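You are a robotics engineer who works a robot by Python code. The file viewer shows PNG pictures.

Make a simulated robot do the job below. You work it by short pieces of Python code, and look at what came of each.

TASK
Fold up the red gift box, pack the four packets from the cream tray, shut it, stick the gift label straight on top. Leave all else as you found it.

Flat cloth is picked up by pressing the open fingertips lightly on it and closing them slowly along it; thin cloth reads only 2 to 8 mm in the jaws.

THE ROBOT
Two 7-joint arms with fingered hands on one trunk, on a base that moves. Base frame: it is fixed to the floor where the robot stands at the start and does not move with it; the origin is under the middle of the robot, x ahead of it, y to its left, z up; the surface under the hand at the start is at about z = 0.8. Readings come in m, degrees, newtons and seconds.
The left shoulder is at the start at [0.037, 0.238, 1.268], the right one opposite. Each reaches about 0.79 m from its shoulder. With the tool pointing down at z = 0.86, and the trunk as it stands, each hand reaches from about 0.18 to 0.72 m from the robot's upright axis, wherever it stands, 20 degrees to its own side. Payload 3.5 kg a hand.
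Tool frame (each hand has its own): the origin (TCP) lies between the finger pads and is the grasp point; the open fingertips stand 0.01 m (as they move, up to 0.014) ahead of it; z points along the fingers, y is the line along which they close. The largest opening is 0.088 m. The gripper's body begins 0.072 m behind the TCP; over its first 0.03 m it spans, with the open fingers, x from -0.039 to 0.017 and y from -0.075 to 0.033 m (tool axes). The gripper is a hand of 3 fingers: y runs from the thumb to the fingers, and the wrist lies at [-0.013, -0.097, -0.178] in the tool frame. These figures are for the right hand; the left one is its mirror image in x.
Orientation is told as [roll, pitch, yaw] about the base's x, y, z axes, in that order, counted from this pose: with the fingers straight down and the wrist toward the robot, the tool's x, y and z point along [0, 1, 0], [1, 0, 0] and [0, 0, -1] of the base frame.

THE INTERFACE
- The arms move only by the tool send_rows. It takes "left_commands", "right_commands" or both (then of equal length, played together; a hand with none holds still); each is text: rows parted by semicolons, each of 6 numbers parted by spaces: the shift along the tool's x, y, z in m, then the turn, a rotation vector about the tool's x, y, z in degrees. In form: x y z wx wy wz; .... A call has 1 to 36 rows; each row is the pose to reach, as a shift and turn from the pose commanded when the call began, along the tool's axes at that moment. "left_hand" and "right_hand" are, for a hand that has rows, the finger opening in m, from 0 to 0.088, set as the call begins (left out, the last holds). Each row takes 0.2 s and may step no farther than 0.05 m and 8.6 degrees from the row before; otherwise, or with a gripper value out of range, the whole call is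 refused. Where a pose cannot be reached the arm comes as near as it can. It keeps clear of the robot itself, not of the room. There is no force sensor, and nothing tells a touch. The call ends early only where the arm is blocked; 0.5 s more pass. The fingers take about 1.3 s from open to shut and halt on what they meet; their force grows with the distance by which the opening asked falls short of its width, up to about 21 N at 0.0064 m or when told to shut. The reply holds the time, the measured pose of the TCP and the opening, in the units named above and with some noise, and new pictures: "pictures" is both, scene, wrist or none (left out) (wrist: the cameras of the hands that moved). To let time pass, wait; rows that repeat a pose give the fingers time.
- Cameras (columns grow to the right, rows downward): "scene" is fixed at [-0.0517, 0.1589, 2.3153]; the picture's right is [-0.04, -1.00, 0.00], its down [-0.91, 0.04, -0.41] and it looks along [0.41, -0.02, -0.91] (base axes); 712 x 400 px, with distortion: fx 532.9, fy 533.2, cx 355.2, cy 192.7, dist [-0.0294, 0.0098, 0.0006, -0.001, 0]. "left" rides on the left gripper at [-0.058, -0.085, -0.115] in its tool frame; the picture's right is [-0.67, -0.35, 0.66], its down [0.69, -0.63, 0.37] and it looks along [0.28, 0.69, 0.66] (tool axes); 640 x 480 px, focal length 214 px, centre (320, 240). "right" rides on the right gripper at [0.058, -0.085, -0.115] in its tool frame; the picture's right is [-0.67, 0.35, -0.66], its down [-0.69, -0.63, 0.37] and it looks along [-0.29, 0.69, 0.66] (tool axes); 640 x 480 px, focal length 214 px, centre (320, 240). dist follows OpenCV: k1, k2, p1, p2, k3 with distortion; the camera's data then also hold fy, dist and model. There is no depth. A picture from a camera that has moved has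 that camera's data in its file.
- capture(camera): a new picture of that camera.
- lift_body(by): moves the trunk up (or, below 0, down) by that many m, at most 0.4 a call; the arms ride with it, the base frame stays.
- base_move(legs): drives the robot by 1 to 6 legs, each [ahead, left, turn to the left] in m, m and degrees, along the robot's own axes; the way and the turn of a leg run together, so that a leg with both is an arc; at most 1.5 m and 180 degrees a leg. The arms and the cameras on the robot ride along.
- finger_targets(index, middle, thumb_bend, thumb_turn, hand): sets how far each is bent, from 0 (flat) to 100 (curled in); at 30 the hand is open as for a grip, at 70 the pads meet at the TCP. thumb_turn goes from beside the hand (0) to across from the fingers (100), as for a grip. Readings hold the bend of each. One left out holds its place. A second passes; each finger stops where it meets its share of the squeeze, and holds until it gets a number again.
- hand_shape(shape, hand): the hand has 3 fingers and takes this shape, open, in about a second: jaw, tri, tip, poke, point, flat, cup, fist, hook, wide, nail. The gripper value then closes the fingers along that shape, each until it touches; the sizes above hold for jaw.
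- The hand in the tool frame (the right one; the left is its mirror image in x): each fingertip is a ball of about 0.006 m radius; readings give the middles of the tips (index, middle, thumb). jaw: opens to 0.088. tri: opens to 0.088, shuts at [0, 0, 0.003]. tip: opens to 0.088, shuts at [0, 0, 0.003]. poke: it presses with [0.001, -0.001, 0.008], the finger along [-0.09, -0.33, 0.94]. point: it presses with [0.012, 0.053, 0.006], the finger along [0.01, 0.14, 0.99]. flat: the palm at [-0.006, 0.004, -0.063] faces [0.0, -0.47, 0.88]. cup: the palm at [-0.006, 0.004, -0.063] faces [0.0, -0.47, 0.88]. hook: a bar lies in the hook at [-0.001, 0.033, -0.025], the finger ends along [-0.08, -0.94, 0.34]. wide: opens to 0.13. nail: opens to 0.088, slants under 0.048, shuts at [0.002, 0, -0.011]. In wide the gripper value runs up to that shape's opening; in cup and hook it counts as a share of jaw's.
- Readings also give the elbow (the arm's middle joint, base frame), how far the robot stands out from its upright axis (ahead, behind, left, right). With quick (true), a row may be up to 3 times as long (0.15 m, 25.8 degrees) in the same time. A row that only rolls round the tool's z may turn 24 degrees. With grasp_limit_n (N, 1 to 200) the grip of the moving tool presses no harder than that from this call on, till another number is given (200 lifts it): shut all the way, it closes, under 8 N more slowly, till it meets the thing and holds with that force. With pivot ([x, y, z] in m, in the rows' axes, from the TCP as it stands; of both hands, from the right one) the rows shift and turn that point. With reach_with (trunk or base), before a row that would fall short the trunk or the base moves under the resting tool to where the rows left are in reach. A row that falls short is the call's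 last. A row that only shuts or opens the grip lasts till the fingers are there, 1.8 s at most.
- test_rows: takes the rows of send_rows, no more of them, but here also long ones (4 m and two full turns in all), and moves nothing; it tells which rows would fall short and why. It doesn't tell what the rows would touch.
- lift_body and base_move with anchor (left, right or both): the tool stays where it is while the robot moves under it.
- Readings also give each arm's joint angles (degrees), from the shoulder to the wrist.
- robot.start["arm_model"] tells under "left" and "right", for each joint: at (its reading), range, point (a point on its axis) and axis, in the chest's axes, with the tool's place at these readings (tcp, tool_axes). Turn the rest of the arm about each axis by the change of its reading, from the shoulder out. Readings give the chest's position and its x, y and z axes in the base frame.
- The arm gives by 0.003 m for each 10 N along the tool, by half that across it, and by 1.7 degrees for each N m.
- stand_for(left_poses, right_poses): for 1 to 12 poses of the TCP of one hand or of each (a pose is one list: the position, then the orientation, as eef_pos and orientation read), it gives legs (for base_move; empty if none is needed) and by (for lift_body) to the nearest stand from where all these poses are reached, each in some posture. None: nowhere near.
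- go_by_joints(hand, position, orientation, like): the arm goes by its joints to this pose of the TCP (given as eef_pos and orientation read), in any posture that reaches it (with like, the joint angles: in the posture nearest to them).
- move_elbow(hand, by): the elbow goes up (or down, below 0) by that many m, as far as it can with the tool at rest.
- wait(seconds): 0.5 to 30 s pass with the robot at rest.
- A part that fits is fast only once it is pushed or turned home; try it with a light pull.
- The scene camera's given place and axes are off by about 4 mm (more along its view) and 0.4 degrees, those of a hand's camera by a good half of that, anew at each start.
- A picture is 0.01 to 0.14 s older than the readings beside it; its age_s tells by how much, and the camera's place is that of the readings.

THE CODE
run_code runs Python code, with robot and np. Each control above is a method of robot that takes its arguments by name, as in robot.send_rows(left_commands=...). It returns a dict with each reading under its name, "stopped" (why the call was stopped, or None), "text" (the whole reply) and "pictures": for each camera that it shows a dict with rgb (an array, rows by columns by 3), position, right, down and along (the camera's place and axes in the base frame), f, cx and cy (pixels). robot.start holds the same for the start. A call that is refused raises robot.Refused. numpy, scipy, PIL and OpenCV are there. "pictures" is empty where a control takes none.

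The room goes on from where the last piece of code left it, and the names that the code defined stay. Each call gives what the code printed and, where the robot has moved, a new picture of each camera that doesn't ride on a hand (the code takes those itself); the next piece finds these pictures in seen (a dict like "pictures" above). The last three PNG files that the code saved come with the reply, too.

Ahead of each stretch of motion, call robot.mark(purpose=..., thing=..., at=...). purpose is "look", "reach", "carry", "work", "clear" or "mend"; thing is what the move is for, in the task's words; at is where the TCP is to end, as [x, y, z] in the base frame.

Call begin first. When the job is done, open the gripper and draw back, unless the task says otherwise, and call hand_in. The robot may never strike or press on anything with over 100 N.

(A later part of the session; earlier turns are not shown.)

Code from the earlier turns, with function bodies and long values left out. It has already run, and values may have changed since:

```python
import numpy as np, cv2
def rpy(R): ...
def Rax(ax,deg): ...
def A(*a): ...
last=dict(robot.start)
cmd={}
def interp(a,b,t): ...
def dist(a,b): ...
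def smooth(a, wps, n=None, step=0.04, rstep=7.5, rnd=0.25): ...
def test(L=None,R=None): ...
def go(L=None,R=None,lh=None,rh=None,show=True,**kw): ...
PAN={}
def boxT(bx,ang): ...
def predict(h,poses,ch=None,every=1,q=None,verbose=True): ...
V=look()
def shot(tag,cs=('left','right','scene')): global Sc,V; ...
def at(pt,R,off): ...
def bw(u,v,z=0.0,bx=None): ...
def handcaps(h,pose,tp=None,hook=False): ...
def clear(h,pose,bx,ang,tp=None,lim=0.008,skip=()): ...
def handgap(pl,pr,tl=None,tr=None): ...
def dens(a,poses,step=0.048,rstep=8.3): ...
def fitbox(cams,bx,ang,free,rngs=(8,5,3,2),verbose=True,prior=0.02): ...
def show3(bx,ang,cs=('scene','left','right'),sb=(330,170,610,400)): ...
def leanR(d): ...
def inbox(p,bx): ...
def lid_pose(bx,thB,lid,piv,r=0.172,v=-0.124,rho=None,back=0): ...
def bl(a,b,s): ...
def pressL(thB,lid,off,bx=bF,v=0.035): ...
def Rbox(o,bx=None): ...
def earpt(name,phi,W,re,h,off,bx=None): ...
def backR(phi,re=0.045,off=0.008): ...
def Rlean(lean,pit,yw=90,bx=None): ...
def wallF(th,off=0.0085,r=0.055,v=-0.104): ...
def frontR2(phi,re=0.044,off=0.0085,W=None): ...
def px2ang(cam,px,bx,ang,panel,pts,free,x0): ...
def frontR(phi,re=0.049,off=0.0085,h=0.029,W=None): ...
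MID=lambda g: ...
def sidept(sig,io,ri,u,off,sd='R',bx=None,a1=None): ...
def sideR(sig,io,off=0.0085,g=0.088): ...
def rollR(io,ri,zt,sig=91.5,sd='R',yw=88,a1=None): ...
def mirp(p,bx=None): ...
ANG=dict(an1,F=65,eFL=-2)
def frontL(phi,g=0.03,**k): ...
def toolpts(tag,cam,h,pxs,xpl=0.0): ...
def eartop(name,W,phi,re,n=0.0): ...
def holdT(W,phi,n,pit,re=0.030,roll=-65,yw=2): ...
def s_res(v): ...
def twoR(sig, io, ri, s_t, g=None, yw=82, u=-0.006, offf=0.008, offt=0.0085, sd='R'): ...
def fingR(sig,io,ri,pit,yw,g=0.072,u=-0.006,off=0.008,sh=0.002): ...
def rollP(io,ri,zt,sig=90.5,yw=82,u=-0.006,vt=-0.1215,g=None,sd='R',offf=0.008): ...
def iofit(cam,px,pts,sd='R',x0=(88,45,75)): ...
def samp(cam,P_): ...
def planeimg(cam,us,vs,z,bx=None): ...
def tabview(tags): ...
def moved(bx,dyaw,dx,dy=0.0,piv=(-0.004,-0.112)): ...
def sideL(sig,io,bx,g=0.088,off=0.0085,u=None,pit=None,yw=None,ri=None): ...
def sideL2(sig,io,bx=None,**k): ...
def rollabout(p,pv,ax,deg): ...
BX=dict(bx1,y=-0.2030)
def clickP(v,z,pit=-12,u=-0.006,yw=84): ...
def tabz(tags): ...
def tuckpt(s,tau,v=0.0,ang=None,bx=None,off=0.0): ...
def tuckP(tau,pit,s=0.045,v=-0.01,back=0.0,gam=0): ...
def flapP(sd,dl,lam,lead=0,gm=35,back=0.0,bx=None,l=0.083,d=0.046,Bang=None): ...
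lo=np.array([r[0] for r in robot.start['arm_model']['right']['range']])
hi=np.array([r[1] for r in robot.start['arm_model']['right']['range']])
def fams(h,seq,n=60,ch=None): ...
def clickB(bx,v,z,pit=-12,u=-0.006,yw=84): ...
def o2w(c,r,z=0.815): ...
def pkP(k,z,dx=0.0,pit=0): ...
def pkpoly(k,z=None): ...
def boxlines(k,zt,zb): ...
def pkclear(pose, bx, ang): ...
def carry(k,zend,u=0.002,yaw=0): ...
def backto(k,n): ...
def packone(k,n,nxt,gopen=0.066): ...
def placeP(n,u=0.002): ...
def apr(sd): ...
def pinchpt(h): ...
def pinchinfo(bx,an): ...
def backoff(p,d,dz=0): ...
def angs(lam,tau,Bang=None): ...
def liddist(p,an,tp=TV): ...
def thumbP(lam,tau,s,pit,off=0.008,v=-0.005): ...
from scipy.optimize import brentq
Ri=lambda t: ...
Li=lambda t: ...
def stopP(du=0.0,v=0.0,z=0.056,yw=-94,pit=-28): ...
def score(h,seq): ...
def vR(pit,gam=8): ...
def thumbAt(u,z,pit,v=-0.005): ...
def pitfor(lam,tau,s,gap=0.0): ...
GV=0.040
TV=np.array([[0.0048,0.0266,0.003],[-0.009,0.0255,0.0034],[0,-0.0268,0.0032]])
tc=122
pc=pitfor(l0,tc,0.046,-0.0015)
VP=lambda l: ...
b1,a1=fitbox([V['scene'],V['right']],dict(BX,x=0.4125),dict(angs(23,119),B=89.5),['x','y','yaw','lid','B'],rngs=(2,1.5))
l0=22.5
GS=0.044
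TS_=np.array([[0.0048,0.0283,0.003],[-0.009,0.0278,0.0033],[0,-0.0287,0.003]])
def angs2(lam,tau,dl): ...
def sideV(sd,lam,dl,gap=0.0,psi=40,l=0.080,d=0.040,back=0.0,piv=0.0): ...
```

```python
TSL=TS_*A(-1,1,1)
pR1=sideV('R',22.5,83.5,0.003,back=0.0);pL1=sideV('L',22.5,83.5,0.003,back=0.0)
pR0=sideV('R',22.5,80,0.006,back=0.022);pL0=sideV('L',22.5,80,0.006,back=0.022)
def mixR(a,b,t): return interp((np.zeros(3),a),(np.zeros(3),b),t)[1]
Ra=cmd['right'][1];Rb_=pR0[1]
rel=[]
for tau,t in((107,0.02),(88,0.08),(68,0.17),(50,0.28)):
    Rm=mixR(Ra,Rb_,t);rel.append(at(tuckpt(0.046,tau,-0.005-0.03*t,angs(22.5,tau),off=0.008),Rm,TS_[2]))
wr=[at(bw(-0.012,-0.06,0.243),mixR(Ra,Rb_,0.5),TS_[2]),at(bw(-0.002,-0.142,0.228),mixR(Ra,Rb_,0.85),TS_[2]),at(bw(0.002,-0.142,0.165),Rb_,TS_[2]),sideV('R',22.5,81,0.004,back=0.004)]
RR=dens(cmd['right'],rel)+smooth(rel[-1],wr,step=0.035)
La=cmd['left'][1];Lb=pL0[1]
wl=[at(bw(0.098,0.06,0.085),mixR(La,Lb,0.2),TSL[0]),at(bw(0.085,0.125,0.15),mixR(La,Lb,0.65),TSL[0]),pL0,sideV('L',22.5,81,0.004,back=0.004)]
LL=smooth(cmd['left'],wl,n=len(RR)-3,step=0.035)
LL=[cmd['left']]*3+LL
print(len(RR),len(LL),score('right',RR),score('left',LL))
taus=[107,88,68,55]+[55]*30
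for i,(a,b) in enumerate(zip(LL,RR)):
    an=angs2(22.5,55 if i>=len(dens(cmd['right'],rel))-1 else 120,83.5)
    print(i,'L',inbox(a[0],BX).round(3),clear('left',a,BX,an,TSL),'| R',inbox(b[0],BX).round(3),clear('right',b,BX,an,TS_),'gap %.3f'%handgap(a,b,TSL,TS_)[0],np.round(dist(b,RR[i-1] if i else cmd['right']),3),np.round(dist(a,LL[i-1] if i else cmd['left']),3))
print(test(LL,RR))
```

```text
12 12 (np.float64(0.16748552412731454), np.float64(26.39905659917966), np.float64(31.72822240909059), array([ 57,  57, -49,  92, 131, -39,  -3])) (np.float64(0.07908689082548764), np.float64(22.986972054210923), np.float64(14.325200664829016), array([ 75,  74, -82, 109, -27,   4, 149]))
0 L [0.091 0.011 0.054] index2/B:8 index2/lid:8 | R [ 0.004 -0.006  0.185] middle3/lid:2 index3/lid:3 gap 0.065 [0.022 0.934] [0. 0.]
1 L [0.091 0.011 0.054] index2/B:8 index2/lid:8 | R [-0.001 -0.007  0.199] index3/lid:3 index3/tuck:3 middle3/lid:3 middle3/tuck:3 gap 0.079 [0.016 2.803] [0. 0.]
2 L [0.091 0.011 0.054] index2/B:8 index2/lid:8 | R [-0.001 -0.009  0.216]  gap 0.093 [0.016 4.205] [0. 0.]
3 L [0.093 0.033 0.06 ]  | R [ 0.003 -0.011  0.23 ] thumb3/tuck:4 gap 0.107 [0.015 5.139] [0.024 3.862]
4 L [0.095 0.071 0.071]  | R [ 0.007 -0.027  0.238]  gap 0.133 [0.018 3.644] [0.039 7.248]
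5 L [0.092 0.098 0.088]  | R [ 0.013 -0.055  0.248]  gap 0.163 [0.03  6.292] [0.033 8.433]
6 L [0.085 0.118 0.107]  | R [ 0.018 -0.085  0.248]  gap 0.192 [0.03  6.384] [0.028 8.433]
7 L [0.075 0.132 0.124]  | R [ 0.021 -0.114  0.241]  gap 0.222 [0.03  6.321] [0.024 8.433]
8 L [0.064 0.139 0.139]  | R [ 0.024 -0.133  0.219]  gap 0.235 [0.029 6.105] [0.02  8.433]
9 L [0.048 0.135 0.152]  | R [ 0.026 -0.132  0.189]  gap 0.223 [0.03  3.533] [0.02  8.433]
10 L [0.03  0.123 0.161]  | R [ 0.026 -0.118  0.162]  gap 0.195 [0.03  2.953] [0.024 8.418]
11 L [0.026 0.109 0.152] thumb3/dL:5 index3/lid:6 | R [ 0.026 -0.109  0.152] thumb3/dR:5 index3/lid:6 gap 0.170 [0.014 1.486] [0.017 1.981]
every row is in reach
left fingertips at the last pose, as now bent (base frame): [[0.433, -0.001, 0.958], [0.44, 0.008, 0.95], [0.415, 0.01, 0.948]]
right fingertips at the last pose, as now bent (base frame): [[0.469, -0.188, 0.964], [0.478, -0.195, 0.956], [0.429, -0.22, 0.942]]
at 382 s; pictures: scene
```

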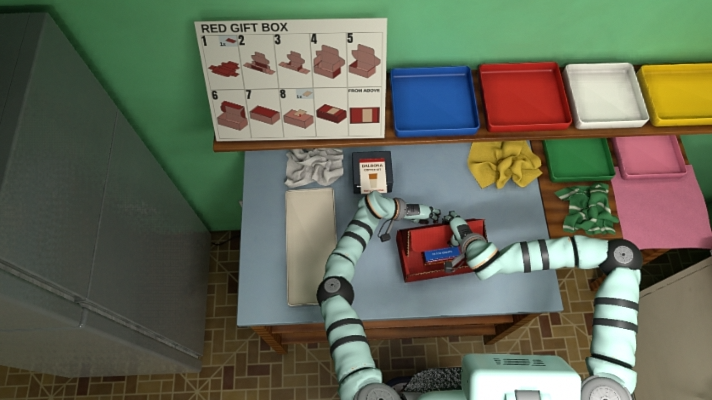

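```python
o=predict('right',RR)
for q,e,pts in o: print(q.round(0),pts[3].round(3))
ol=predict('left',LL)
for q,e,pts in ol: print(q.round(0),pts[3].round(3),pts[5].round(3))
S2=lambda sd:[sideV(sd,22.5,90,0.001),sideV(sd,22.5,100,0.0),sideV(sd,27,101,0),sideV(sd,33,101,0),sideV(sd,39,100,0),sideV(sd,44,99,0)]
predict('right',S2('R'),q=o[-1][0]);predict('left',S2('L'),q=ol[-1][0])
print(lo,hi)
```

```text
right max err 0.1mm 0.1deg elbow z min 1.050 end [ 0.176 -0.554  1.05 ] wrist z 1.042 1.177 q [ 57.  57. -49.  92. 131. -39.  -3.]
[102.  46. -87. 115.  67. -81. 124.] [ 0.26  -0.44   1.203]
[102.  48. -85. 117.  67. -78. 122.] [ 0.254 -0.453  1.209]
[102.  52. -83. 118.  66. -72. 117.] [ 0.247 -0.469  1.211]
[100.  55. -81. 117.  66. -64. 111.] [ 0.24  -0.485  1.21 ]
[ 99.  59. -80. 117.  66. -56. 104.] [ 0.228 -0.506  1.208]
[ 96.  66. -79. 115.  70. -43.  89.] [ 0.207 -0.535  1.206]
[ 93.  71. -79. 112.  81. -29.  68.] [ 0.188 -0.558  1.201]
[ 80.  73. -68. 107. 106. -27.  36.] [ 0.173 -0.577  1.165]
[ 66.  69. -54. 101. 124. -33.  13.] [ 0.166 -0.582  1.113]
[ 59.  64. -49.  96. 130. -36.   3.] [ 0.166 -0.574  1.078]
[ 57.  59. -48.  93. 131. -39.  -2.] [ 0.172 -0.561  1.056]
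[ 57.  57. -49.  92. 131. -39.  -3.] [ 0.176 -0.554  1.05 ]
left max err 0.0mm 0.0deg elbow z min 1.041 end [0.158 0.364 1.145] wrist z 0.967 1.046 q [ 75.  74. -82. 109. -27.   4. 149.]
[ 73.  31. -65.  46. -55.  67.  71.] [0.25  0.191 1.041] [0.508 0.087 0.967]
[ 73.  31. -65.  46. -55.  67.  71.] [0.25  0.191 1.041] [0.508 0.087 0.967]
[ 73.  31. -65.  46. -55.  67.  71.] [0.25  0.191 1.041] [0.508 0.087 0.967]
[ 71.  35. -64.  50. -54.  66.  75.] [0.243 0.215 1.041] [0.502 0.113 0.969]
[ 68.  42. -62.  57. -51.  63.  81.] [0.229 0.252 1.043] [0.49  0.153 0.975]
[ 65.  49. -60.  66. -48.  56.  91.] [0.21  0.287 1.048] [0.471 0.183 0.986]
[ 62.  56. -59.  74. -45.  49. 102.] [0.191 0.316 1.058] [0.448 0.202 1.   ]
[ 61.  62. -59.  83. -41.  41. 113.] [0.173 0.34  1.071] [0.424 0.214 1.014]
[ 60.  67. -61.  91. -38.  31. 124.] [0.157 0.358 1.087] [0.399 0.216 1.026]
[ 63.  73. -66. 101. -34.  18. 137.] [0.146 0.37  1.11 ] [0.371 0.206 1.037]
[ 72.  77. -78. 110. -27.   4. 148.] [0.146 0.372 1.144] [0.342 0.186 1.046]
[ 75.  74. -82. 109. -27.   4. 149.] [0.158 0.364 1.145] [0.346 0.173 1.042]
right max err 0.0mm 0.0deg elbow z min 0.992 end [ 0.137 -0.557  0.992] wrist z 0.994 1.041 q [ 43.  53. -39. 101. 121. -29. -27.]
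left max err 0.0mm 0.0deg elbow z min 1.083 end [0.138 0.371 1.083] wrist z 0.994 1.041 q [ 56.  71. -68. 116. -43. -10. 142.]
[ -66.  -23. -147.    2. -164. -164. -172.] [170. 147. 147. 144. 164. 164. 172.]
at 382 s; pictures: none, as the robot has not moved
```

```python
RR=dens(cmd['right'],rel)+smooth(rel[-1],wr,step=0.03,rstep=6)
LL=[cmd['left']]*2+smooth(cmd['left'],wl,n=len(RR)-2,step=0.035)
print(len(RR),score('right',RR),score('left',LL))
robot.mark(purpose='reach',thing='dust flaps and lid of the red gift box',at=[float(v_) for v_ in RR[-1][0]])
go(LL,RR,lh=GS,rh=GS)
shot('j1');show3(BX,angs2(22.5,55,83.5),sb=(340,150,560,310))
```

```text
13 (np.float64(0.1369965393608295), np.float64(26.39905659917966), np.float64(26.027346993598726), array([ 58,  58, -50,  92, 131, -39,  -4])) (np.float64(0.0694772552904738), np.float64(21.897185442243682), np.float64(11.532724768771239), array([ 75,  74, -82, 109, -28,   4, 150]))
t 384.9 stopped None
left [0.4255 0.0083 0.9531] [-39.7 -20.3 -21.3] err mm [-0.5  0.1 -0.8] 0.4deg gap 0.0425 [50.0, 50.0, 52.0, 100.0] q [75.1, 75.5, -81.5, 110.3, -34.1, 3.0, 156.6] elb [0.1524, 0.365, 1.1453]
right [ 0.4506 -0.2077  0.9541] [ 40.  -20.   34.5] err mm [0.1 0.2 0.2] 0.4deg gap 0.0438 [50.0, 51.0, 50.0, 100.0] q [61.8, 60.8, -55.7, 93.3, 137.3, -34.8, -7.7] elb [0.1789, -0.5604, 1.0678]
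  | left joints allow a turn about the tool's z of: [360.0, -60.0] / right joints allow a turn about the tool's z of: [150.0, -80.0]
at 385 s; pictures: scene, a.png, l.png, r.png
```

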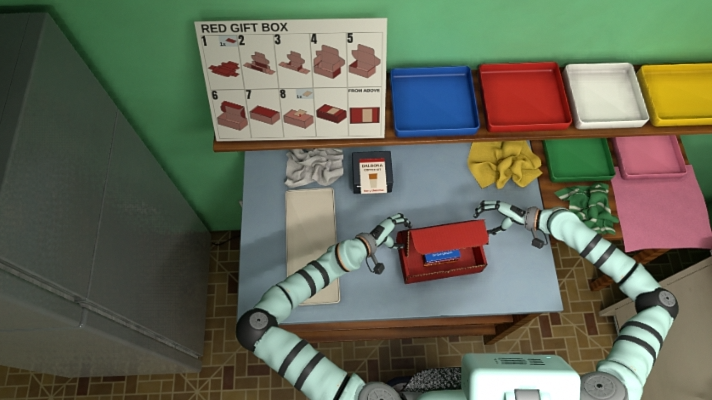

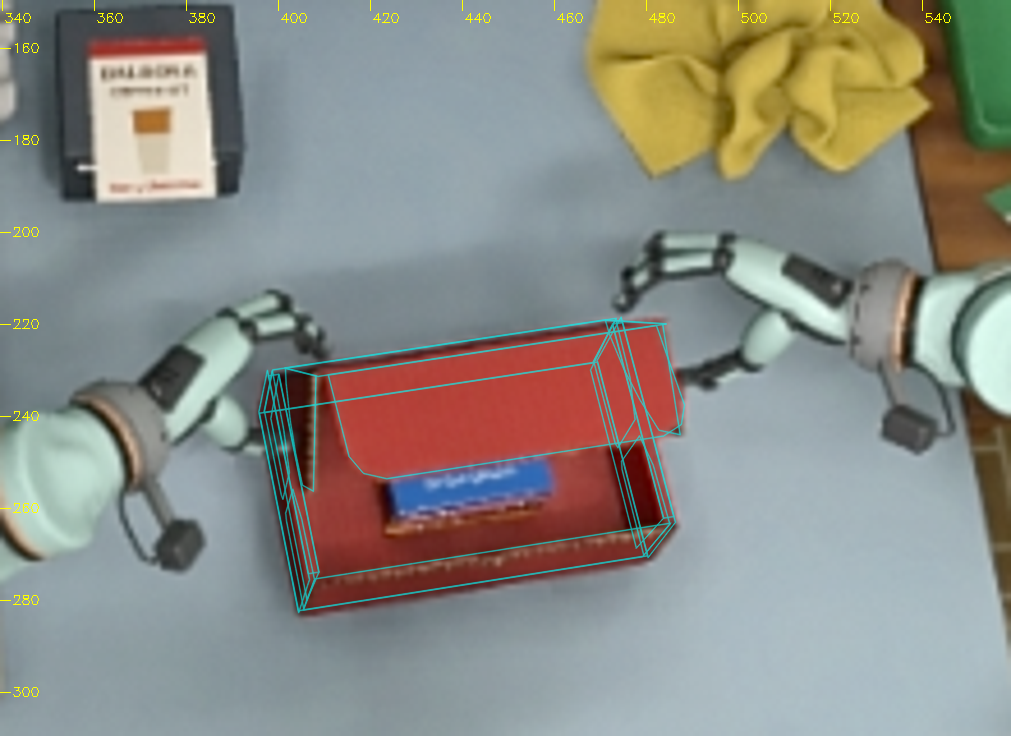

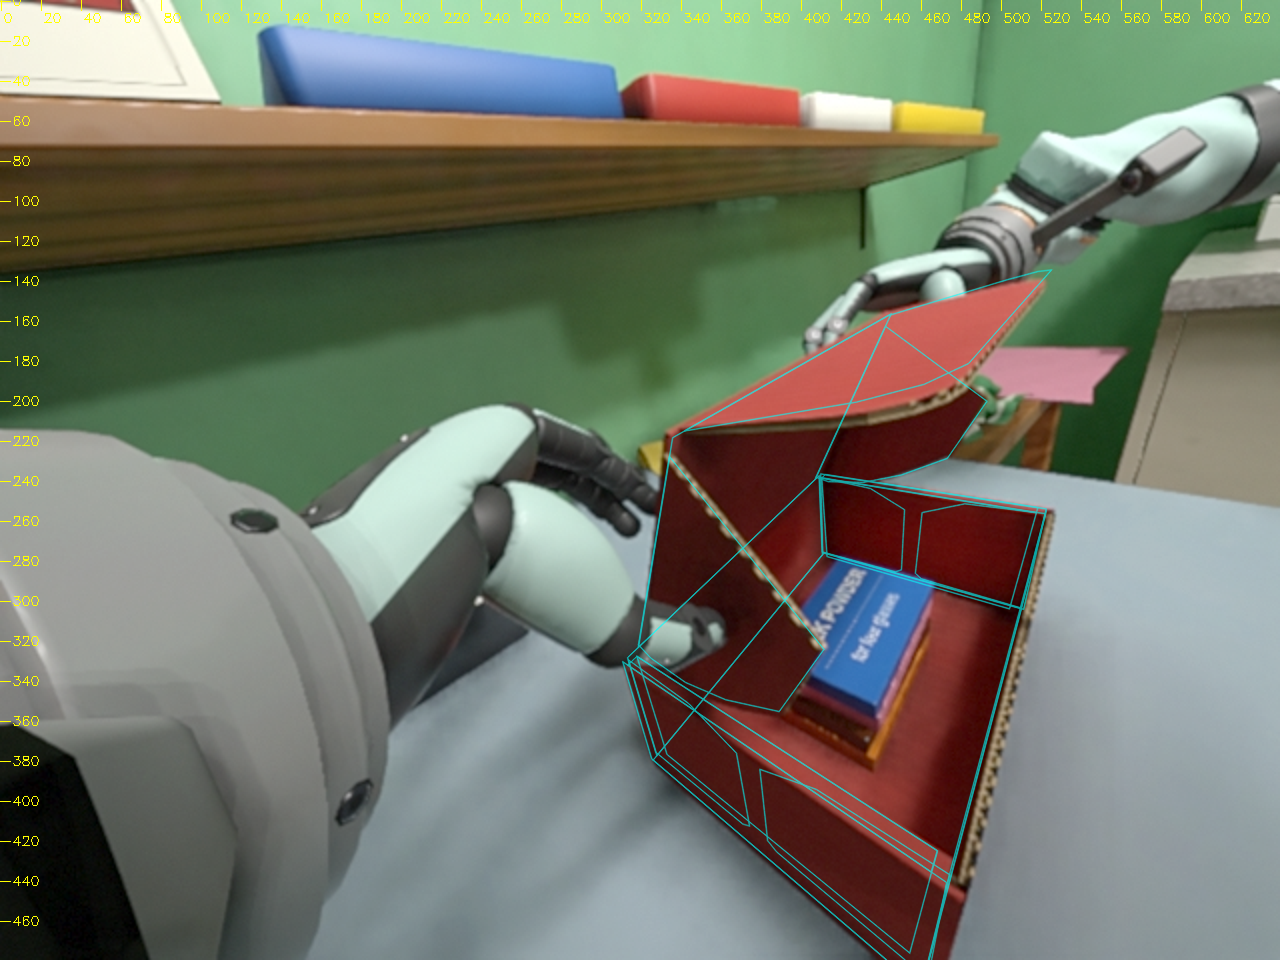

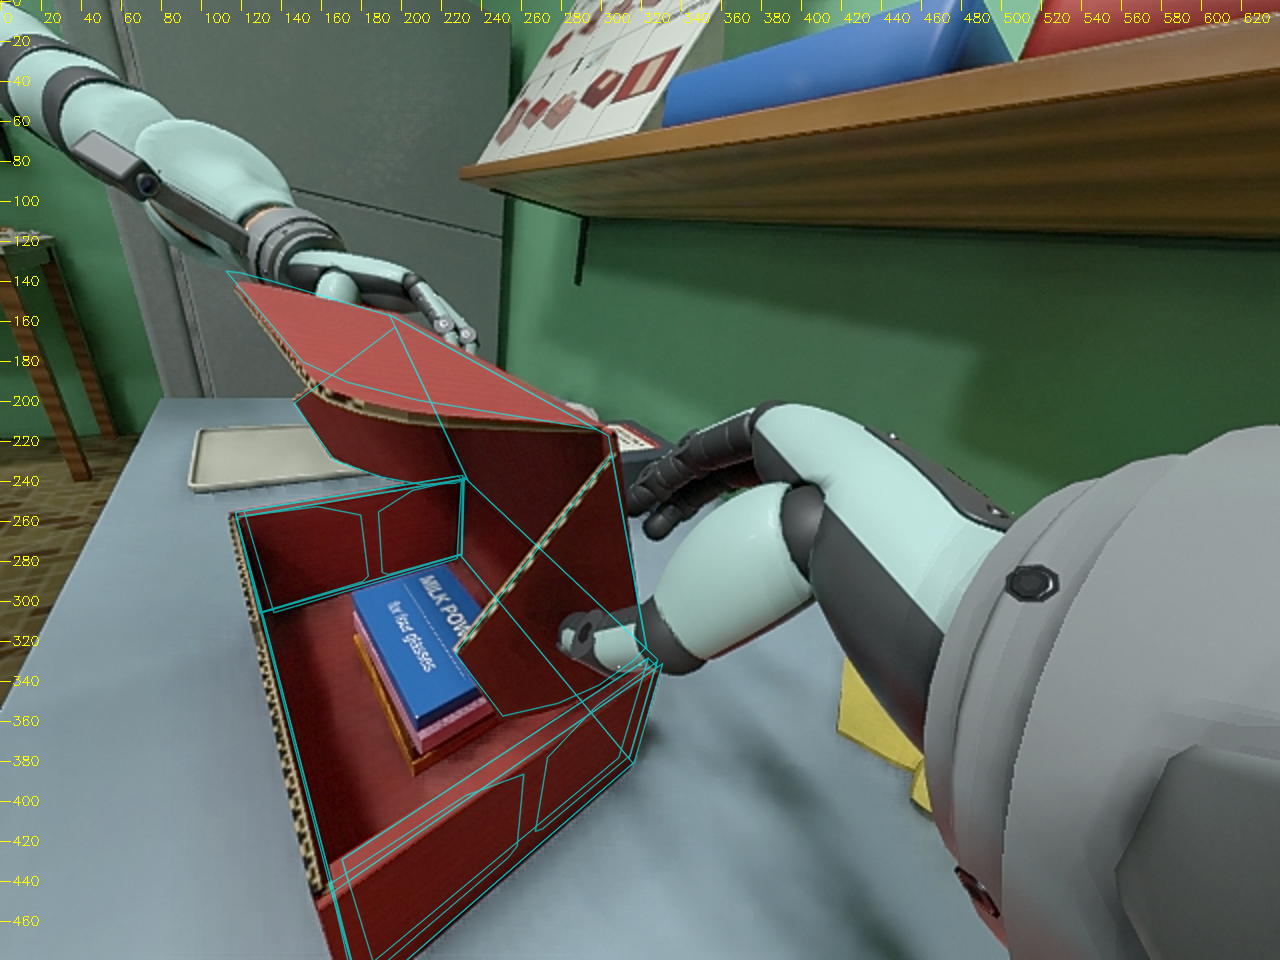

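```python
S2=lambda sd:[sideV(sd,22.5,90,0.002),sideV(sd,22.5,99,0.001),sideV(sd,23.5,102,0.0),sideV(sd,28,102,0),sideV(sd,34,102,0),sideV(sd,40,101,0),sideV(sd,44,99,0)]
L_,R_=S2('L'),S2('R')
print([np.round(dist(a,b),3) for a,b in zip([cmd['left']]+L_,L_)])
robot.mark(purpose='work',thing='dust flaps and lid of the red gift box',at=[float(v_) for v_ in R_[-1][0]])
go(L_,R_)
shot('j2');show3(BX,angs2(44,57,97),sb=(340,150,560,310))
```

```text
[array([0.01, 0.52]), array([0.007, 0.482]), array([0.004, 2.124]), array([0.007, 4.5  ]), array([0.009, 6.   ]), array([0.009, 6.   ]), array([0.006, 4.   ])]
t 386.7 stopped None
left [ 0.4007 -0.0102  0.9288] [-24.8 -37.4 -31.3] err mm [-1.6  1.   0.3] 0.1deg gap 0.0445 [49.0, 50.0, 50.0, 100.0] q [55.8, 71.5, -66.8, 117.0, -38.4, -9.7, 136.8] elb [0.1356, 0.3752, 1.0828]
right [ 0.4231 -0.1945  0.9296] [ 24.7 -37.3  44.2] err mm [-0.  -0.2  1.1] 0.2deg gap 0.0439 [50.0, 51.0, 50.0, 100.0] q [46.9, 57.2, -45.9, 102.2, 128.2, -23.5, -32.5] elb [0.1439, -0.5671, 1.0128]
  | left joints allow a turn about the tool's z of: [270.0, -90.0] / right joints allow a turn about the tool's z of: [10.0, -230.0]
at 387 s; pictures: scene, a.png, l.png, r.png
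```

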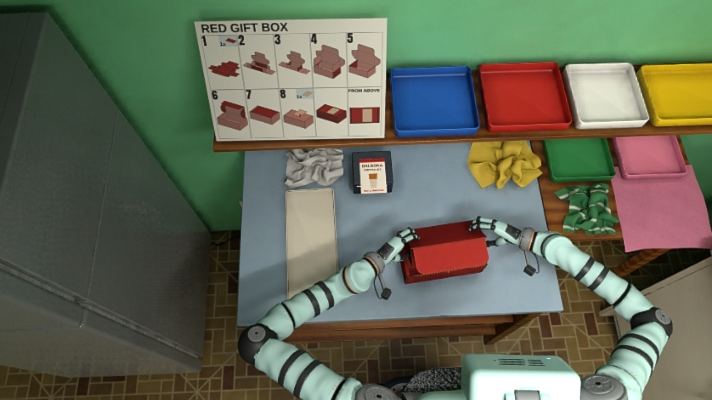

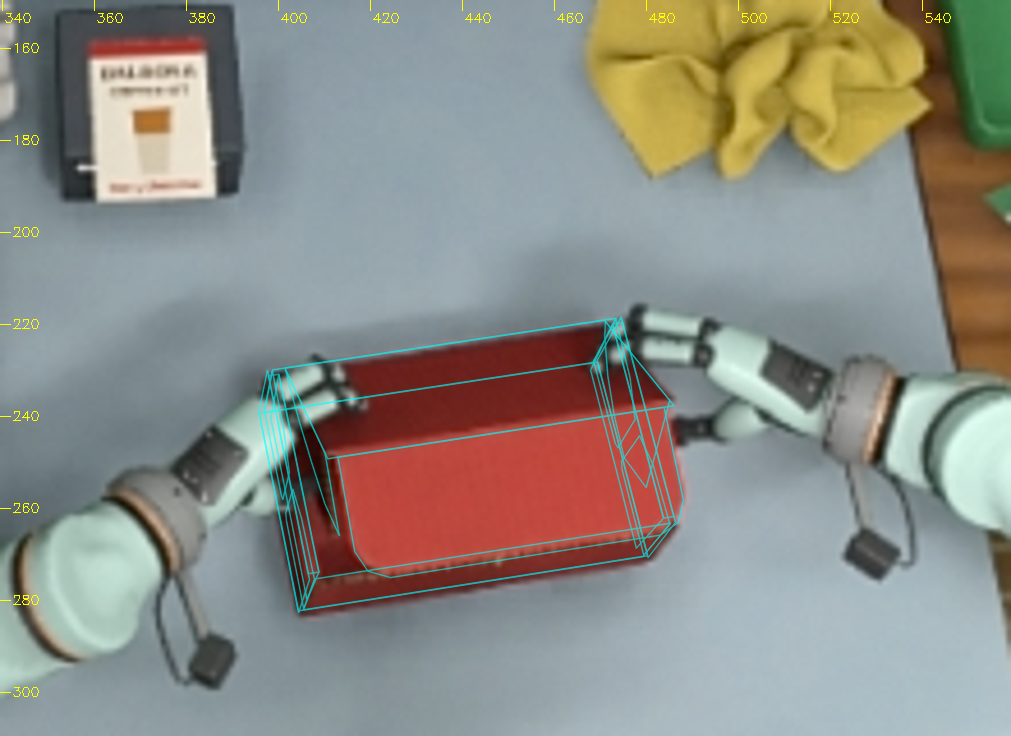

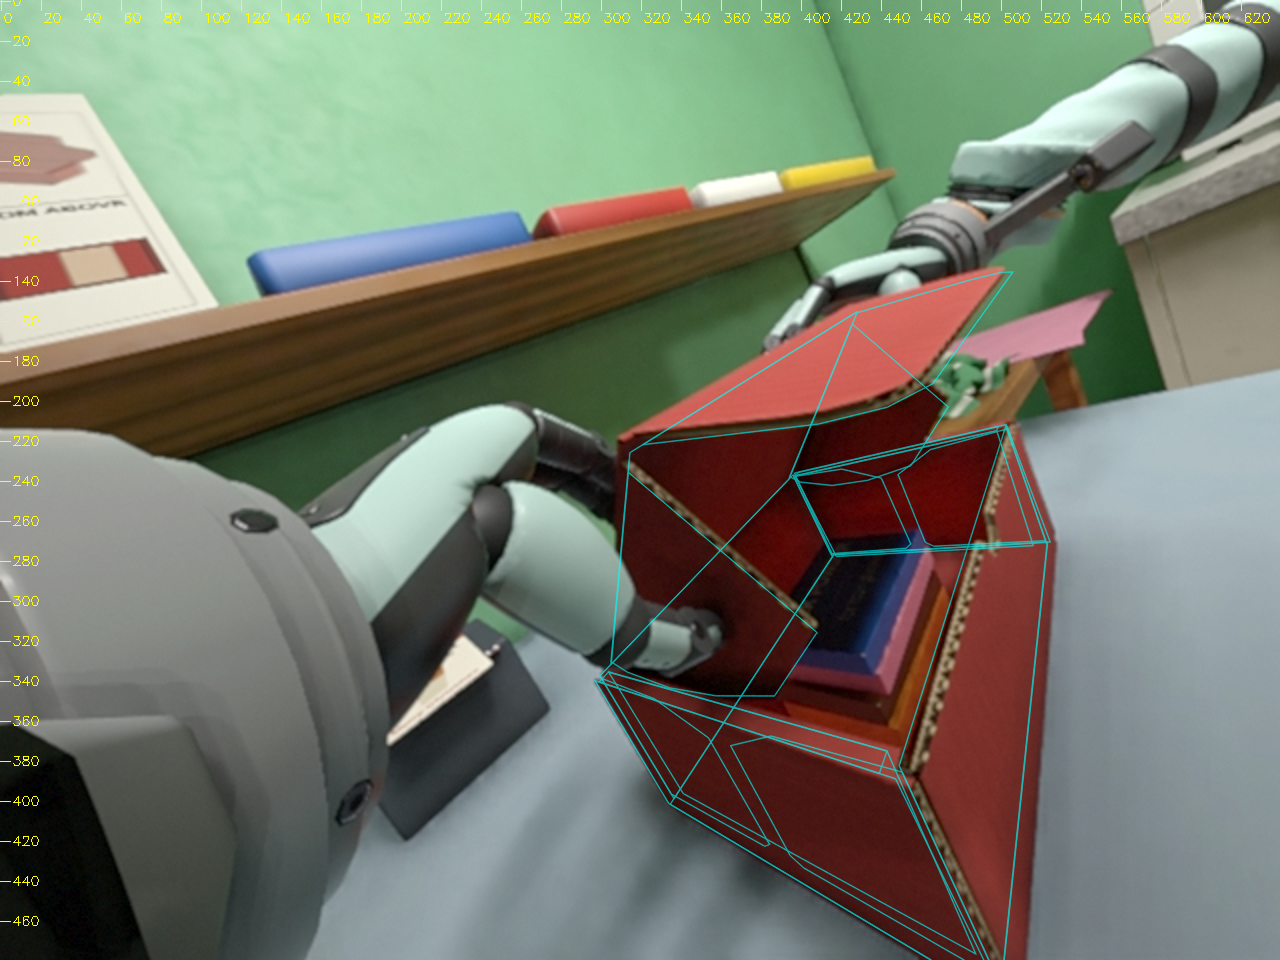

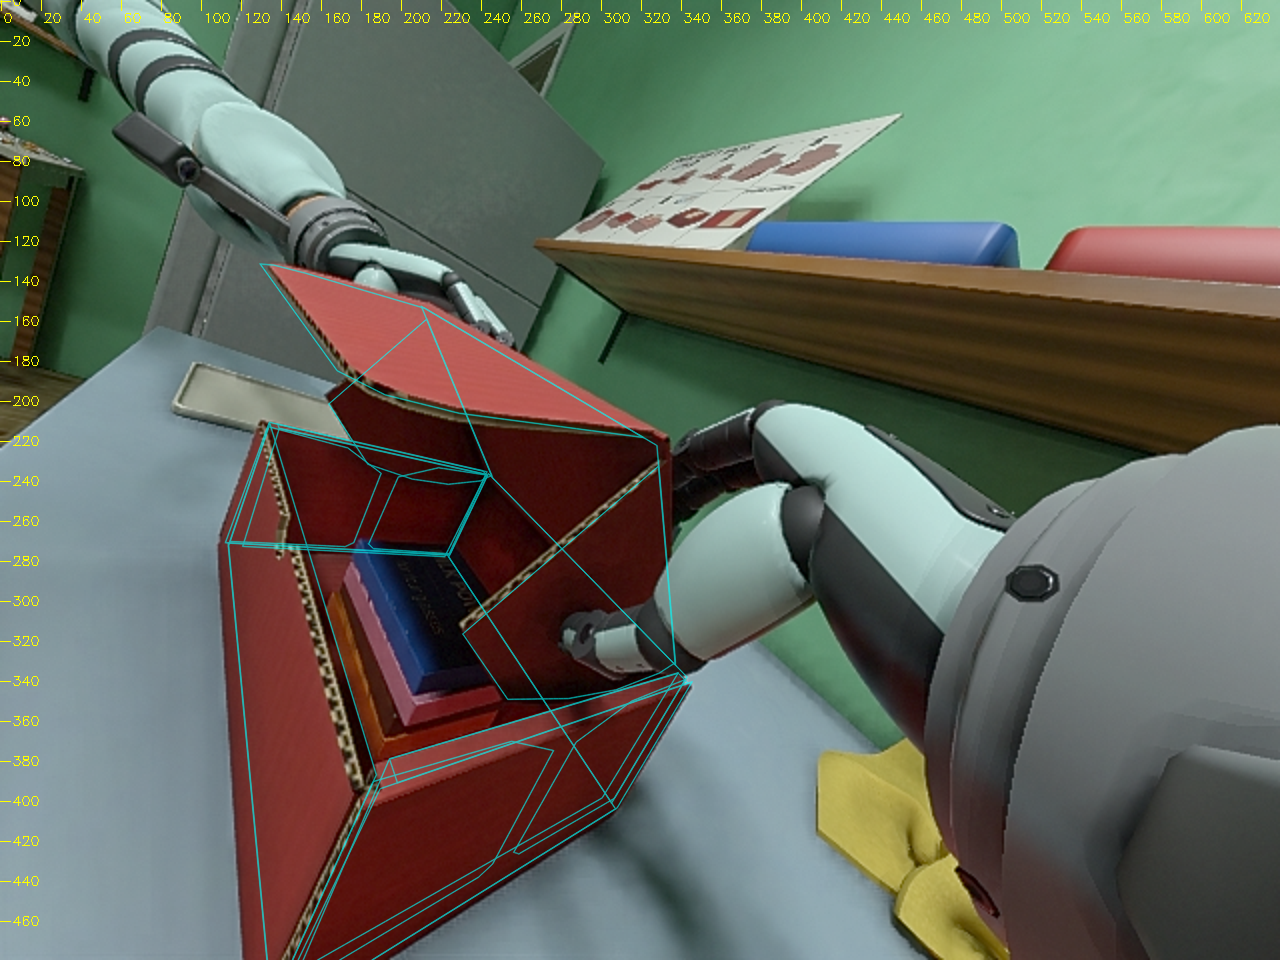

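```python
b2,a2=fitbox([V['left'],V['right'],V['scene']],BX,angs2(43,57,97),['x','y','yaw','lid','tuck','dL','dR','B','F'],rngs=(6,4,3,2))
print('lam',a2['lid']+a2['B']-90)
show3(b2,a2,sb=(340,150,560,310))
```

```text
fit {'x': 0.4086, 'y': -0.1029, 'z': 0.8017, 'yaw': 6.4} {'B': 89.1, 'lid': 41.7, 'F': 89.1, 'eBR': 90.0, 'eFR': 90.0, 'eBL': 90.0, 'eFL': 90.0, 'SR': 90.0, 'spR': 90.0, 'IR': 90.0, 'SL': 90.0, 'spL': 90.0, 'IL': 90.0, 'tuck': 64.2, 'dL': 100.9, 'dR': 102.0} n [184, 174, 182] med 0.28
lam 40.74610050633066
at 387 s; pictures: a.png, l.png, r.png
```

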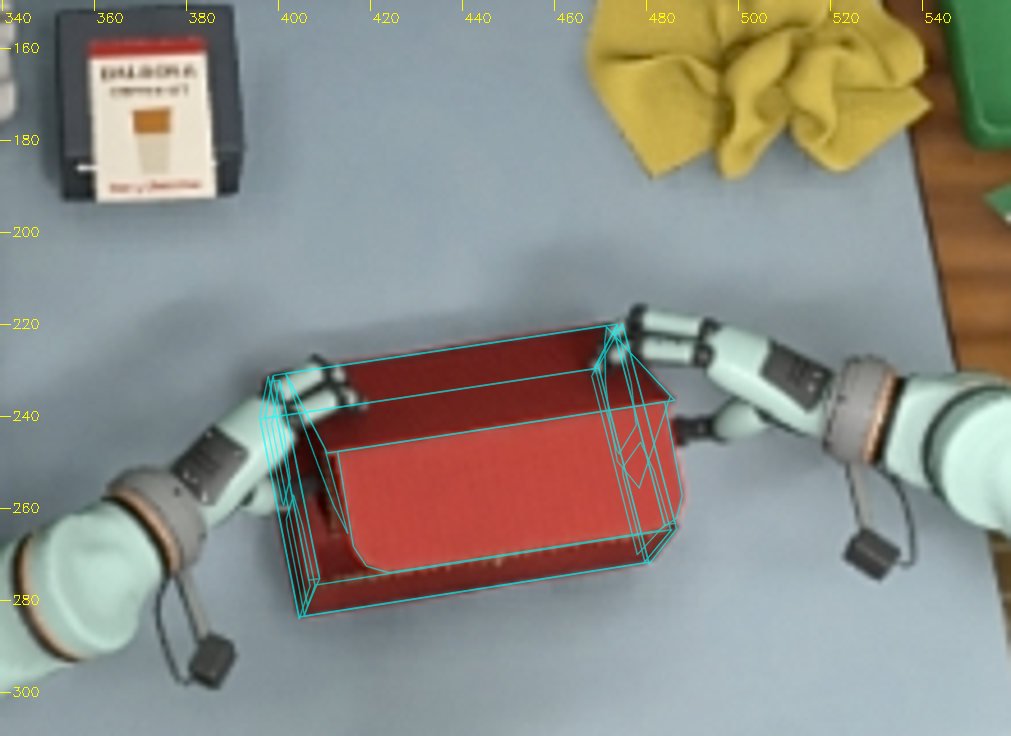

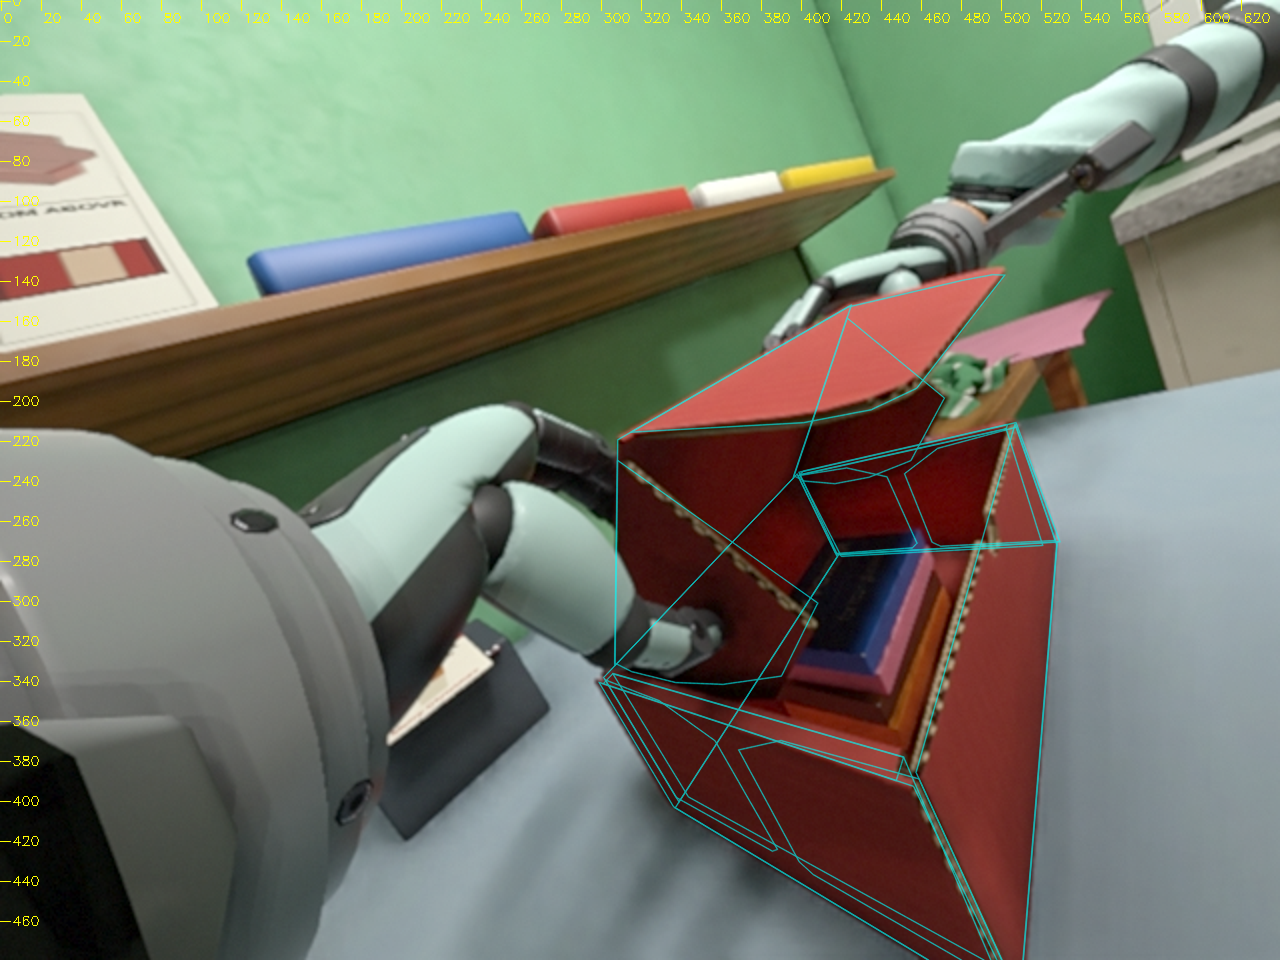

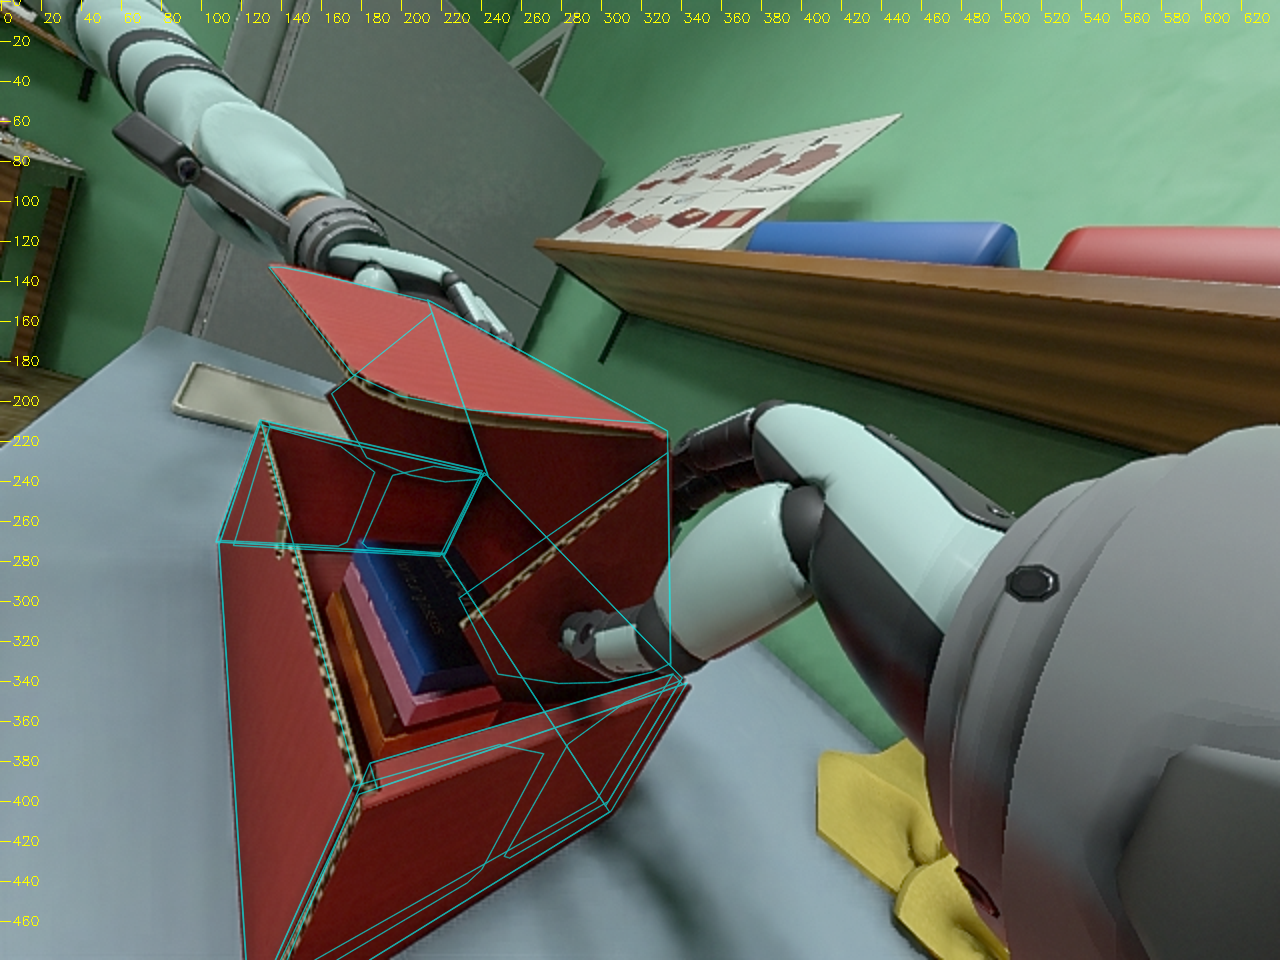

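```python
BX=dict(BX,x=0.4100,y=-0.1029,yaw=6.4);ANG.update(B=89.1,F=89.1)
def hingerot(p,deg):
    Rl,tl=boxT(BX,angs2(45,60,89))['lid'];h_=Rl@A(0.1445,0,0)+tl
    return rollabout(p,h_,-Rl[:,1],deg)
def pivL(p,deg,lam=45,sd='L'):
    tp=TSL if sd=='L' else TS_;s_=1 if sd=='L' else -1
    Rl,tl=boxT(BX,angs2(lam,60,89))['lid'];fm=p[0]+p[1]@tp[0]
    c=[rollabout(p,fm,Rl[:,0],sg*deg) for sg in(1,-1)]
    return max(c,key=lambda c:s_*(c[0]+c[1]@tp[2])@Rl[:,1])
for dg,pv in((0,0),(1.5,5),(3,10),(3,14)):
    p=pivL(hingerot(cmd['left'],dg),pv,42+dg);print(dg,pv,[inbox(p[0]+p[1]@t,BX).round(3).tolist() for t in TSL],clear('left',p,BX,angs2(42+dg,60,88.5),TSL),liddist(p,angs2(42+dg,60,89),TSL))
def vR2(pit,gam): return Rbox([0,pit,0])@Rax('y',gam)
def thP(lam,tau,s,pit,gam,off=0.008,v=-0.005,tp=TV): return at(tuckpt(s,tau,v,angs(lam,tau),off=off),vR2(pit,gam),tp[2])
for gam in(8,20,30):
    for tau,s in((66,.057),(78,.055),(90,.053),(102,.051),(112,.049),(122,.047)):
        try: pt=brentq(lambda p:liddist(thP(45,tau,s,p,gam),angs(45,tau),TV)[0]-0.002,-70,15)
        except Exception as e: print(gam,tau,e);continue
        p=thP(45,tau,s,pt,gam);print(gam,tau,round(pt,1),np.round(liddist(p,angs(45,tau),TV),3),inbox(p[0],BX).round(3),'wrist',(p[0]+p[1]@A(-.013,-.097,-.178)).round(3),clear('right',p,BX,angs(45,tau),TV))
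```

```text
0 0 [[0.017, 0.074, 0.143], [0.027, 0.081, 0.138], [-0.015, 0.104, 0.107]] thumb3/dL:-6 index3/lid:-1 middle3/lid:3 (np.float64(-0.0012257991269350914), np.float64(0.08236306491674131))
1.5 5 [[0.016, 0.074, 0.142], [0.026, 0.081, 0.138], [-0.014, 0.108, 0.107]] thumb3/dL:-3 index3/lid:-1 middle3/lid:4 (np.float64(-0.0012257991269351686), np.float64(0.08236306491674122))
3 10 [[0.014, 0.074, 0.141], [0.025, 0.08, 0.137], [-0.012, 0.112, 0.107]] index3/lid:-1 thumb3/dL:1 middle3/lid:5 (np.float64(-0.0012257991269350593), np.float64(0.08236306491674131))
3 14 [[0.014, 0.074, 0.141], [0.026, 0.08, 0.137], [-0.01, 0.115, 0.109]] index3/lid:-1 thumb3/dL:4 middle3/lid:5 (np.float64(-0.0012257991269350593), np.float64(0.08236306491674131))
8 66 f(a) and f(b) must have different signs
8 78 f(a) and f(b) must have different signs
8 90 f(a) and f(b) must have different signs
8 102 f(a) and f(b) must have different signs
8 112 f(a) and f(b) must have different signs
8 122 f(a) and f(b) must have different signs
20 66 f(a) and f(b) must have different signs
20 78 f(a) and f(b) must have different signs
20 90 f(a) and f(b) must have different signs
20 102 f(a) and f(b) must have different signs
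20 112 f(a) and f(b) must have different signs
20 122 f(a) and f(b) must have different signs
30 66 f(a) and f(b) must have different signs
30 78 f(a) and f(b) must have different signs
30 90 f(a) and f(b) must have different signs
30 102 f(a) and f(b) must have different signs
30 112 f(a) and f(b) must have different signs
30 122 f(a) and f(b) must have different signs
at 387 s; pictures: none, as the robot has not moved
```

```python
GV=0.048;TV=np.array([[0.0048,0.0303,0.003],[-0.009,0.0298,0.0033],[0,-0.0307,0.003]])
def thP(lam,tau,s,pit,gam=8,off=0.008,v=-0.005): return at(tuckpt(s,tau,v,angs(lam,tau),off=off),vR2(pit,gam),TV[2])
def pitV(lam,tau,s,gap,gam=8):
    f=lambda p:liddist(thP(lam,tau,s,p,gam),angs(lam,tau),TV)[0]-gap
    return brentq(f,-lam,-lam+70) if f(-lam)>0 else -lam
for gam in(8,22):
    for tau,s in((66,.056),(78,.054),(90,.052),(102,.050),(112,.048),(122,.046)):
        pt=pitV(45,tau,s,0.001,gam)
        p=thP(45,tau,s,pt,gam);print(gam,tau,round(pt,1),np.round(liddist(p,angs(45,tau),TV),3),inbox(p[0],BX).round(3),'wrist',(p[0]+p[1]@A(-.013,-.097,-.178)).round(3),clear('right',p,BX,angs(45,tau),TV))
for gam in(8,22):
    Ra=cmd['right'][1];Rb_=vR2(-30,gam)
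    wr=[at(bw(-0.016,-0.128,0.118),Ra,TV[2]),at(bw(-0.04,-0.138,0.19),mixR(Ra,Rb_,0.3),TV[2]),at(bw(-0.072,-0.06,0.2),mixR(Ra,Rb_,0.8),TV[2]),thP(45,52,.056,-30,gam),thP(45,67,.056,-30,gam)]
    RR=smooth(cmd['right'],wr,step=0.03,rstep=6)
    print(gam,len(RR),score('right',RR));o=predict('right',RR)
    print(np.array([x_[0] for x_ in o]).round(0))
```

```text
8 66 -25.2 [0.001 0.139] [-0.054 -0.005  0.174] wrist [ 0.201 -0.17   1.092] thumb3/tuck:0 middle3/lid:5 middle3/tuck:5 index3/lid:7 index3/tuck:7
8 78 -36.8 [0.001 0.14 ] [-0.052 -0.005  0.169] wrist [ 0.182 -0.172  1.052] thumb3/tuck:0 middle3/lid:5 middle3/tuck:5 index3/lid:7 index3/tuck:7
8 90 -45 [0.001 0.137] [-0.048 -0.005  0.163] wrist [ 0.177 -0.172  1.02 ] thumb3/tuck:0 middle3/lid:3 middle3/tuck:3 index3/lid:5 index3/tuck:5
8 102 -33.9 [0.001 0.115] [-0.035 -0.005  0.153] wrist [ 0.203 -0.169  1.045] thumb3/tuck:0 middle3/lid:1 index3/lid:2
8 112 -24.2 [0.001 0.097] [-0.024 -0.005  0.145] wrist [ 0.232 -0.166  1.066] thumb3/tuck:0 middle3/lid:1 index3/lid:3
8 122 -15.2 [0.001 0.082] [-0.014 -0.005  0.139] wrist [ 0.262 -0.163  1.083] thumb3/tuck:0 middle3/lid:2 index3/lid:3
22 66 -27.0 [0.001 0.139] [-0.054 -0.006  0.174] wrist [ 0.208 -0.211  1.075] thumb3/tuck:0 middle3/lid:4 middle3/tuck:4
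22 78 -38.3 [0.001 0.139] [-0.052 -0.006  0.169] wrist [ 0.193 -0.213  1.036] thumb3/tuck:0 middle3/lid:5 middle3/tuck:5
22 90 -45.0 [0.001 0.135] [-0.048 -0.006  0.163] wrist [ 0.191 -0.213  1.01 ] thumb3/tuck:0 middle3/lid:2 middle3/tuck:2 index3/lid:6 index3/tuck:6
22 102 -35.5 [0.001 0.115] [-0.035 -0.006  0.153] wrist [ 0.213 -0.21   1.029] thumb3/tuck:0 middle3/lid:1 index3/lid:3 index3/tuck:7
22 112 -26.0 [0.001 0.097] [-0.025 -0.006  0.146] wrist [ 0.239 -0.208  1.049] thumb3/tuck:0 middle3/lid:1 index3/lid:4
22 122 -17.1 [0.001 0.082] [-0.015 -0.006  0.139] wrist [ 0.266 -0.204  1.066] thumb3/tuck:0 middle3/lid:2 index3/lid:5
8 11 (np.float64(0.3296654150930795), np.float64(6.732064083740028), np.float64(42.65782573700873), array([  48,   22,  -47,  132,   31, -117,  100]))
right max err 0.2mm 0.1deg elbow z min 0.925 end [ 0.177 -0.412  0.925] wrist z 1.003 1.112 q [  48.   22.  -47.  132.   31. -117.  100.]
[[  46.   58.  -43.  102.  131.  -26.  -33.]
 [  51.   67.  -50.  109.  126.  -16.  -26.]
 [  47.   68.  -42.  116.   87.  -20.   17.]
 [  42.   63.  -31.  122.   67.  -35.   42.]
 [  41.   58.  -28.  128.   57.  -49.   57.]
 [  43.   53.  -29.  132.   51.  -64.   70.]
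 [  45.   47.  -31.  136.   47.  -80.   80.]
 [  48.   39.  -35.  137.   44.  -96.   88.]
 [  49.   30.  -40.  136.   40. -110.   95.]
 [  49.   22.  -45.  133.   34. -118.   99.]
 [  48.   22.  -47.  132.   31. -117.  100.]]
22 10 (np.float64(0.17425226934850113), np.float64(2.1725743214406634), np.float64(26.288194648410744), array([ 107,   48, -108,  135,  158,   89,  -68]))
right max err 0.1mm 0.1deg elbow z min 1.016 end [ 0.252 -0.45   1.219] wrist z 1.003 1.1 q [ 107.   48. -108.  135.  158.   89.  -68.]
[[  46.   58.  -43.  102.  131.  -26.  -33.]
 [  49.   66.  -47.  107.  128.  -19.  -27.]
 [  62.   76.  -64.  115.  125.   -4.  -22.]
 [  86.   81.  -90.  123.  141.   13.  -36.]
 [  98.   79. -102.  129.  153.   27.  -49.]
 [ 104.   75. -106.  134.  159.   43.  -58.]
 [ 107.   68. -107.  137.  162.   60.  -64.]
 [ 108.   59. -107.  138.  162.   76.  -67.]
 [ 109.   50. -107.  136.  160.   87.  -68.]
 [ 107.   48. -108.  135.  158.   89.  -68.]]
at 387 s; pictures: none, as the robot has not moved
```

```python
GW=0.056;TW=np.array([[0.0048,0.0343,0.003],[-0.009,0.0338,0.0033],[0,-0.0347,0.0028]])
def thP(lam,tau,s,pit,gam=8,off=0.008,v=-0.005,tp=None): return at(tuckpt(s,tau,v,angs(lam,tau),off=off),vR2(pit,gam),(TW if tp is None else tp)[2])
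for tau,s in((66,.056),(78,.054),(90,.052),(100,.050)):
    p=thP(44,tau,s,-19);print(tau,np.round(liddist(p,angs(44,tau),TW),3),clear('right',p,BX,angs(44,tau),TW))
Ra=cmd['right'][1];Rb_=vR2(-19,8)
def pathR(o1,o2,o3):
    return [at(bw(-0.016,-0.132,0.118),o1,TW[2]),at(bw(-0.035,-0.14,0.195),o2,TW[2]),at(bw(-0.07,-0.06,0.2),o3,TW[2]),thP(44,50,.056,-19),thP(44,68,.056,-19)]
cands={'a':pathR(Ra,mixR(Ra,Rb_,0.3),mixR(Ra,Rb_,0.8)),'b':pathR(mixR(Ra,Rb_,0.1),mixR(Ra,Rb_,0.55),mixR(Ra,Rb_,0.95)),
 'c':pathR(mixR(Ra,Rb_,0.1),Rbox([12,-33,10]),Rbox([8,-22,0])),'d':pathR(mixR(Ra,Rb_,0.1),Rbox([25,-20,18]),Rbox([10,-18,3]))}
for k,wr in cands.items():
    RR=smooth(cmd['right'],wr,step=0.03,rstep=6);o=predict('right',RR,verbose=False);Q=np.array([x_[0] for x_ in o])
    print(k,len(RR),score('right',RR),'q6',Q[:,5].round(0),'q5',Q[:,4].round(0),o[-1][2][3].round(3))
```

```text
66 [0.006 0.131] thumb3/tuck:0 middle3/lid:6 middle3/tuck:6 index3/lid:8 index3/tuck:8
78 [0.003 0.12 ] thumb3/tuck:0 middle3/lid:3 index3/lid:5 index3/tuck:8
90 [0.002 0.108] thumb3/tuck:0 middle3/lid:2 index3/lid:4
100 [0.003 0.1  ] thumb3/tuck:0 middle3/lid:4 index3/lid:5
a 11 (np.float64(0.35123226568293764), np.float64(11.232878920561404), np.float64(38.673302180541015), array([  67,   34,  -56,  128,   58, -119,  120])) q6 [ -27.  -18.  -17.  -32.  -46.  -61.  -76.  -92. -108. -120. -119.] q5 [131. 126.  93.  71.  62.  58.  56.  57.  59.  60.  58.] [ 0.236 -0.44   1.02 ]
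b 12 (np.float64(30.638375028930472), np.float64(2.0000000000000284), np.float64(27.43074132530377), array([ 142,   25, -145,  132,  162,   71,  -19])) q6 [-21.  -7.   8.  17.  25.  34.  43.  54.  64.  68.  70.  71.] q5 [127. 122. 133. 146. 158. 162. 162. 162. 162. 162. 162. 162.] [ 0.204 -0.3    1.351]
c 13 (np.float64(30.733882661456654), np.float64(2.0000000000000284), np.float64(22.881297735888666), array([ 142,   25, -145,  132,  162,   71,  -19])) q6 [-21.  -6.  10.  21.  31.  41.  52.  60.  67.  71.  71.  70.  71.] q5 [126. 122. 133. 144. 153. 160. 162. 162. 162. 162. 162. 162. 162.] [ 0.204 -0.3    1.351]
d 12 (np.float64(0.3812383309620305), np.float64(12.379980992188308), np.float64(40.48914392886232), array([  77,   40,  -66,  128,   60, -112,  129])) q6 [ -21.  -11.  -16.  -26.  -37.  -50.  -64.  -79.  -95. -107. -113. -112.] q5 [127. 122.  89.  77.  70.  65.  62.  61.  62.  64.  62.  60.] [ 0.252 -0.451  1.077]
at 387 s; pictures: none, as the robot has not moved
```

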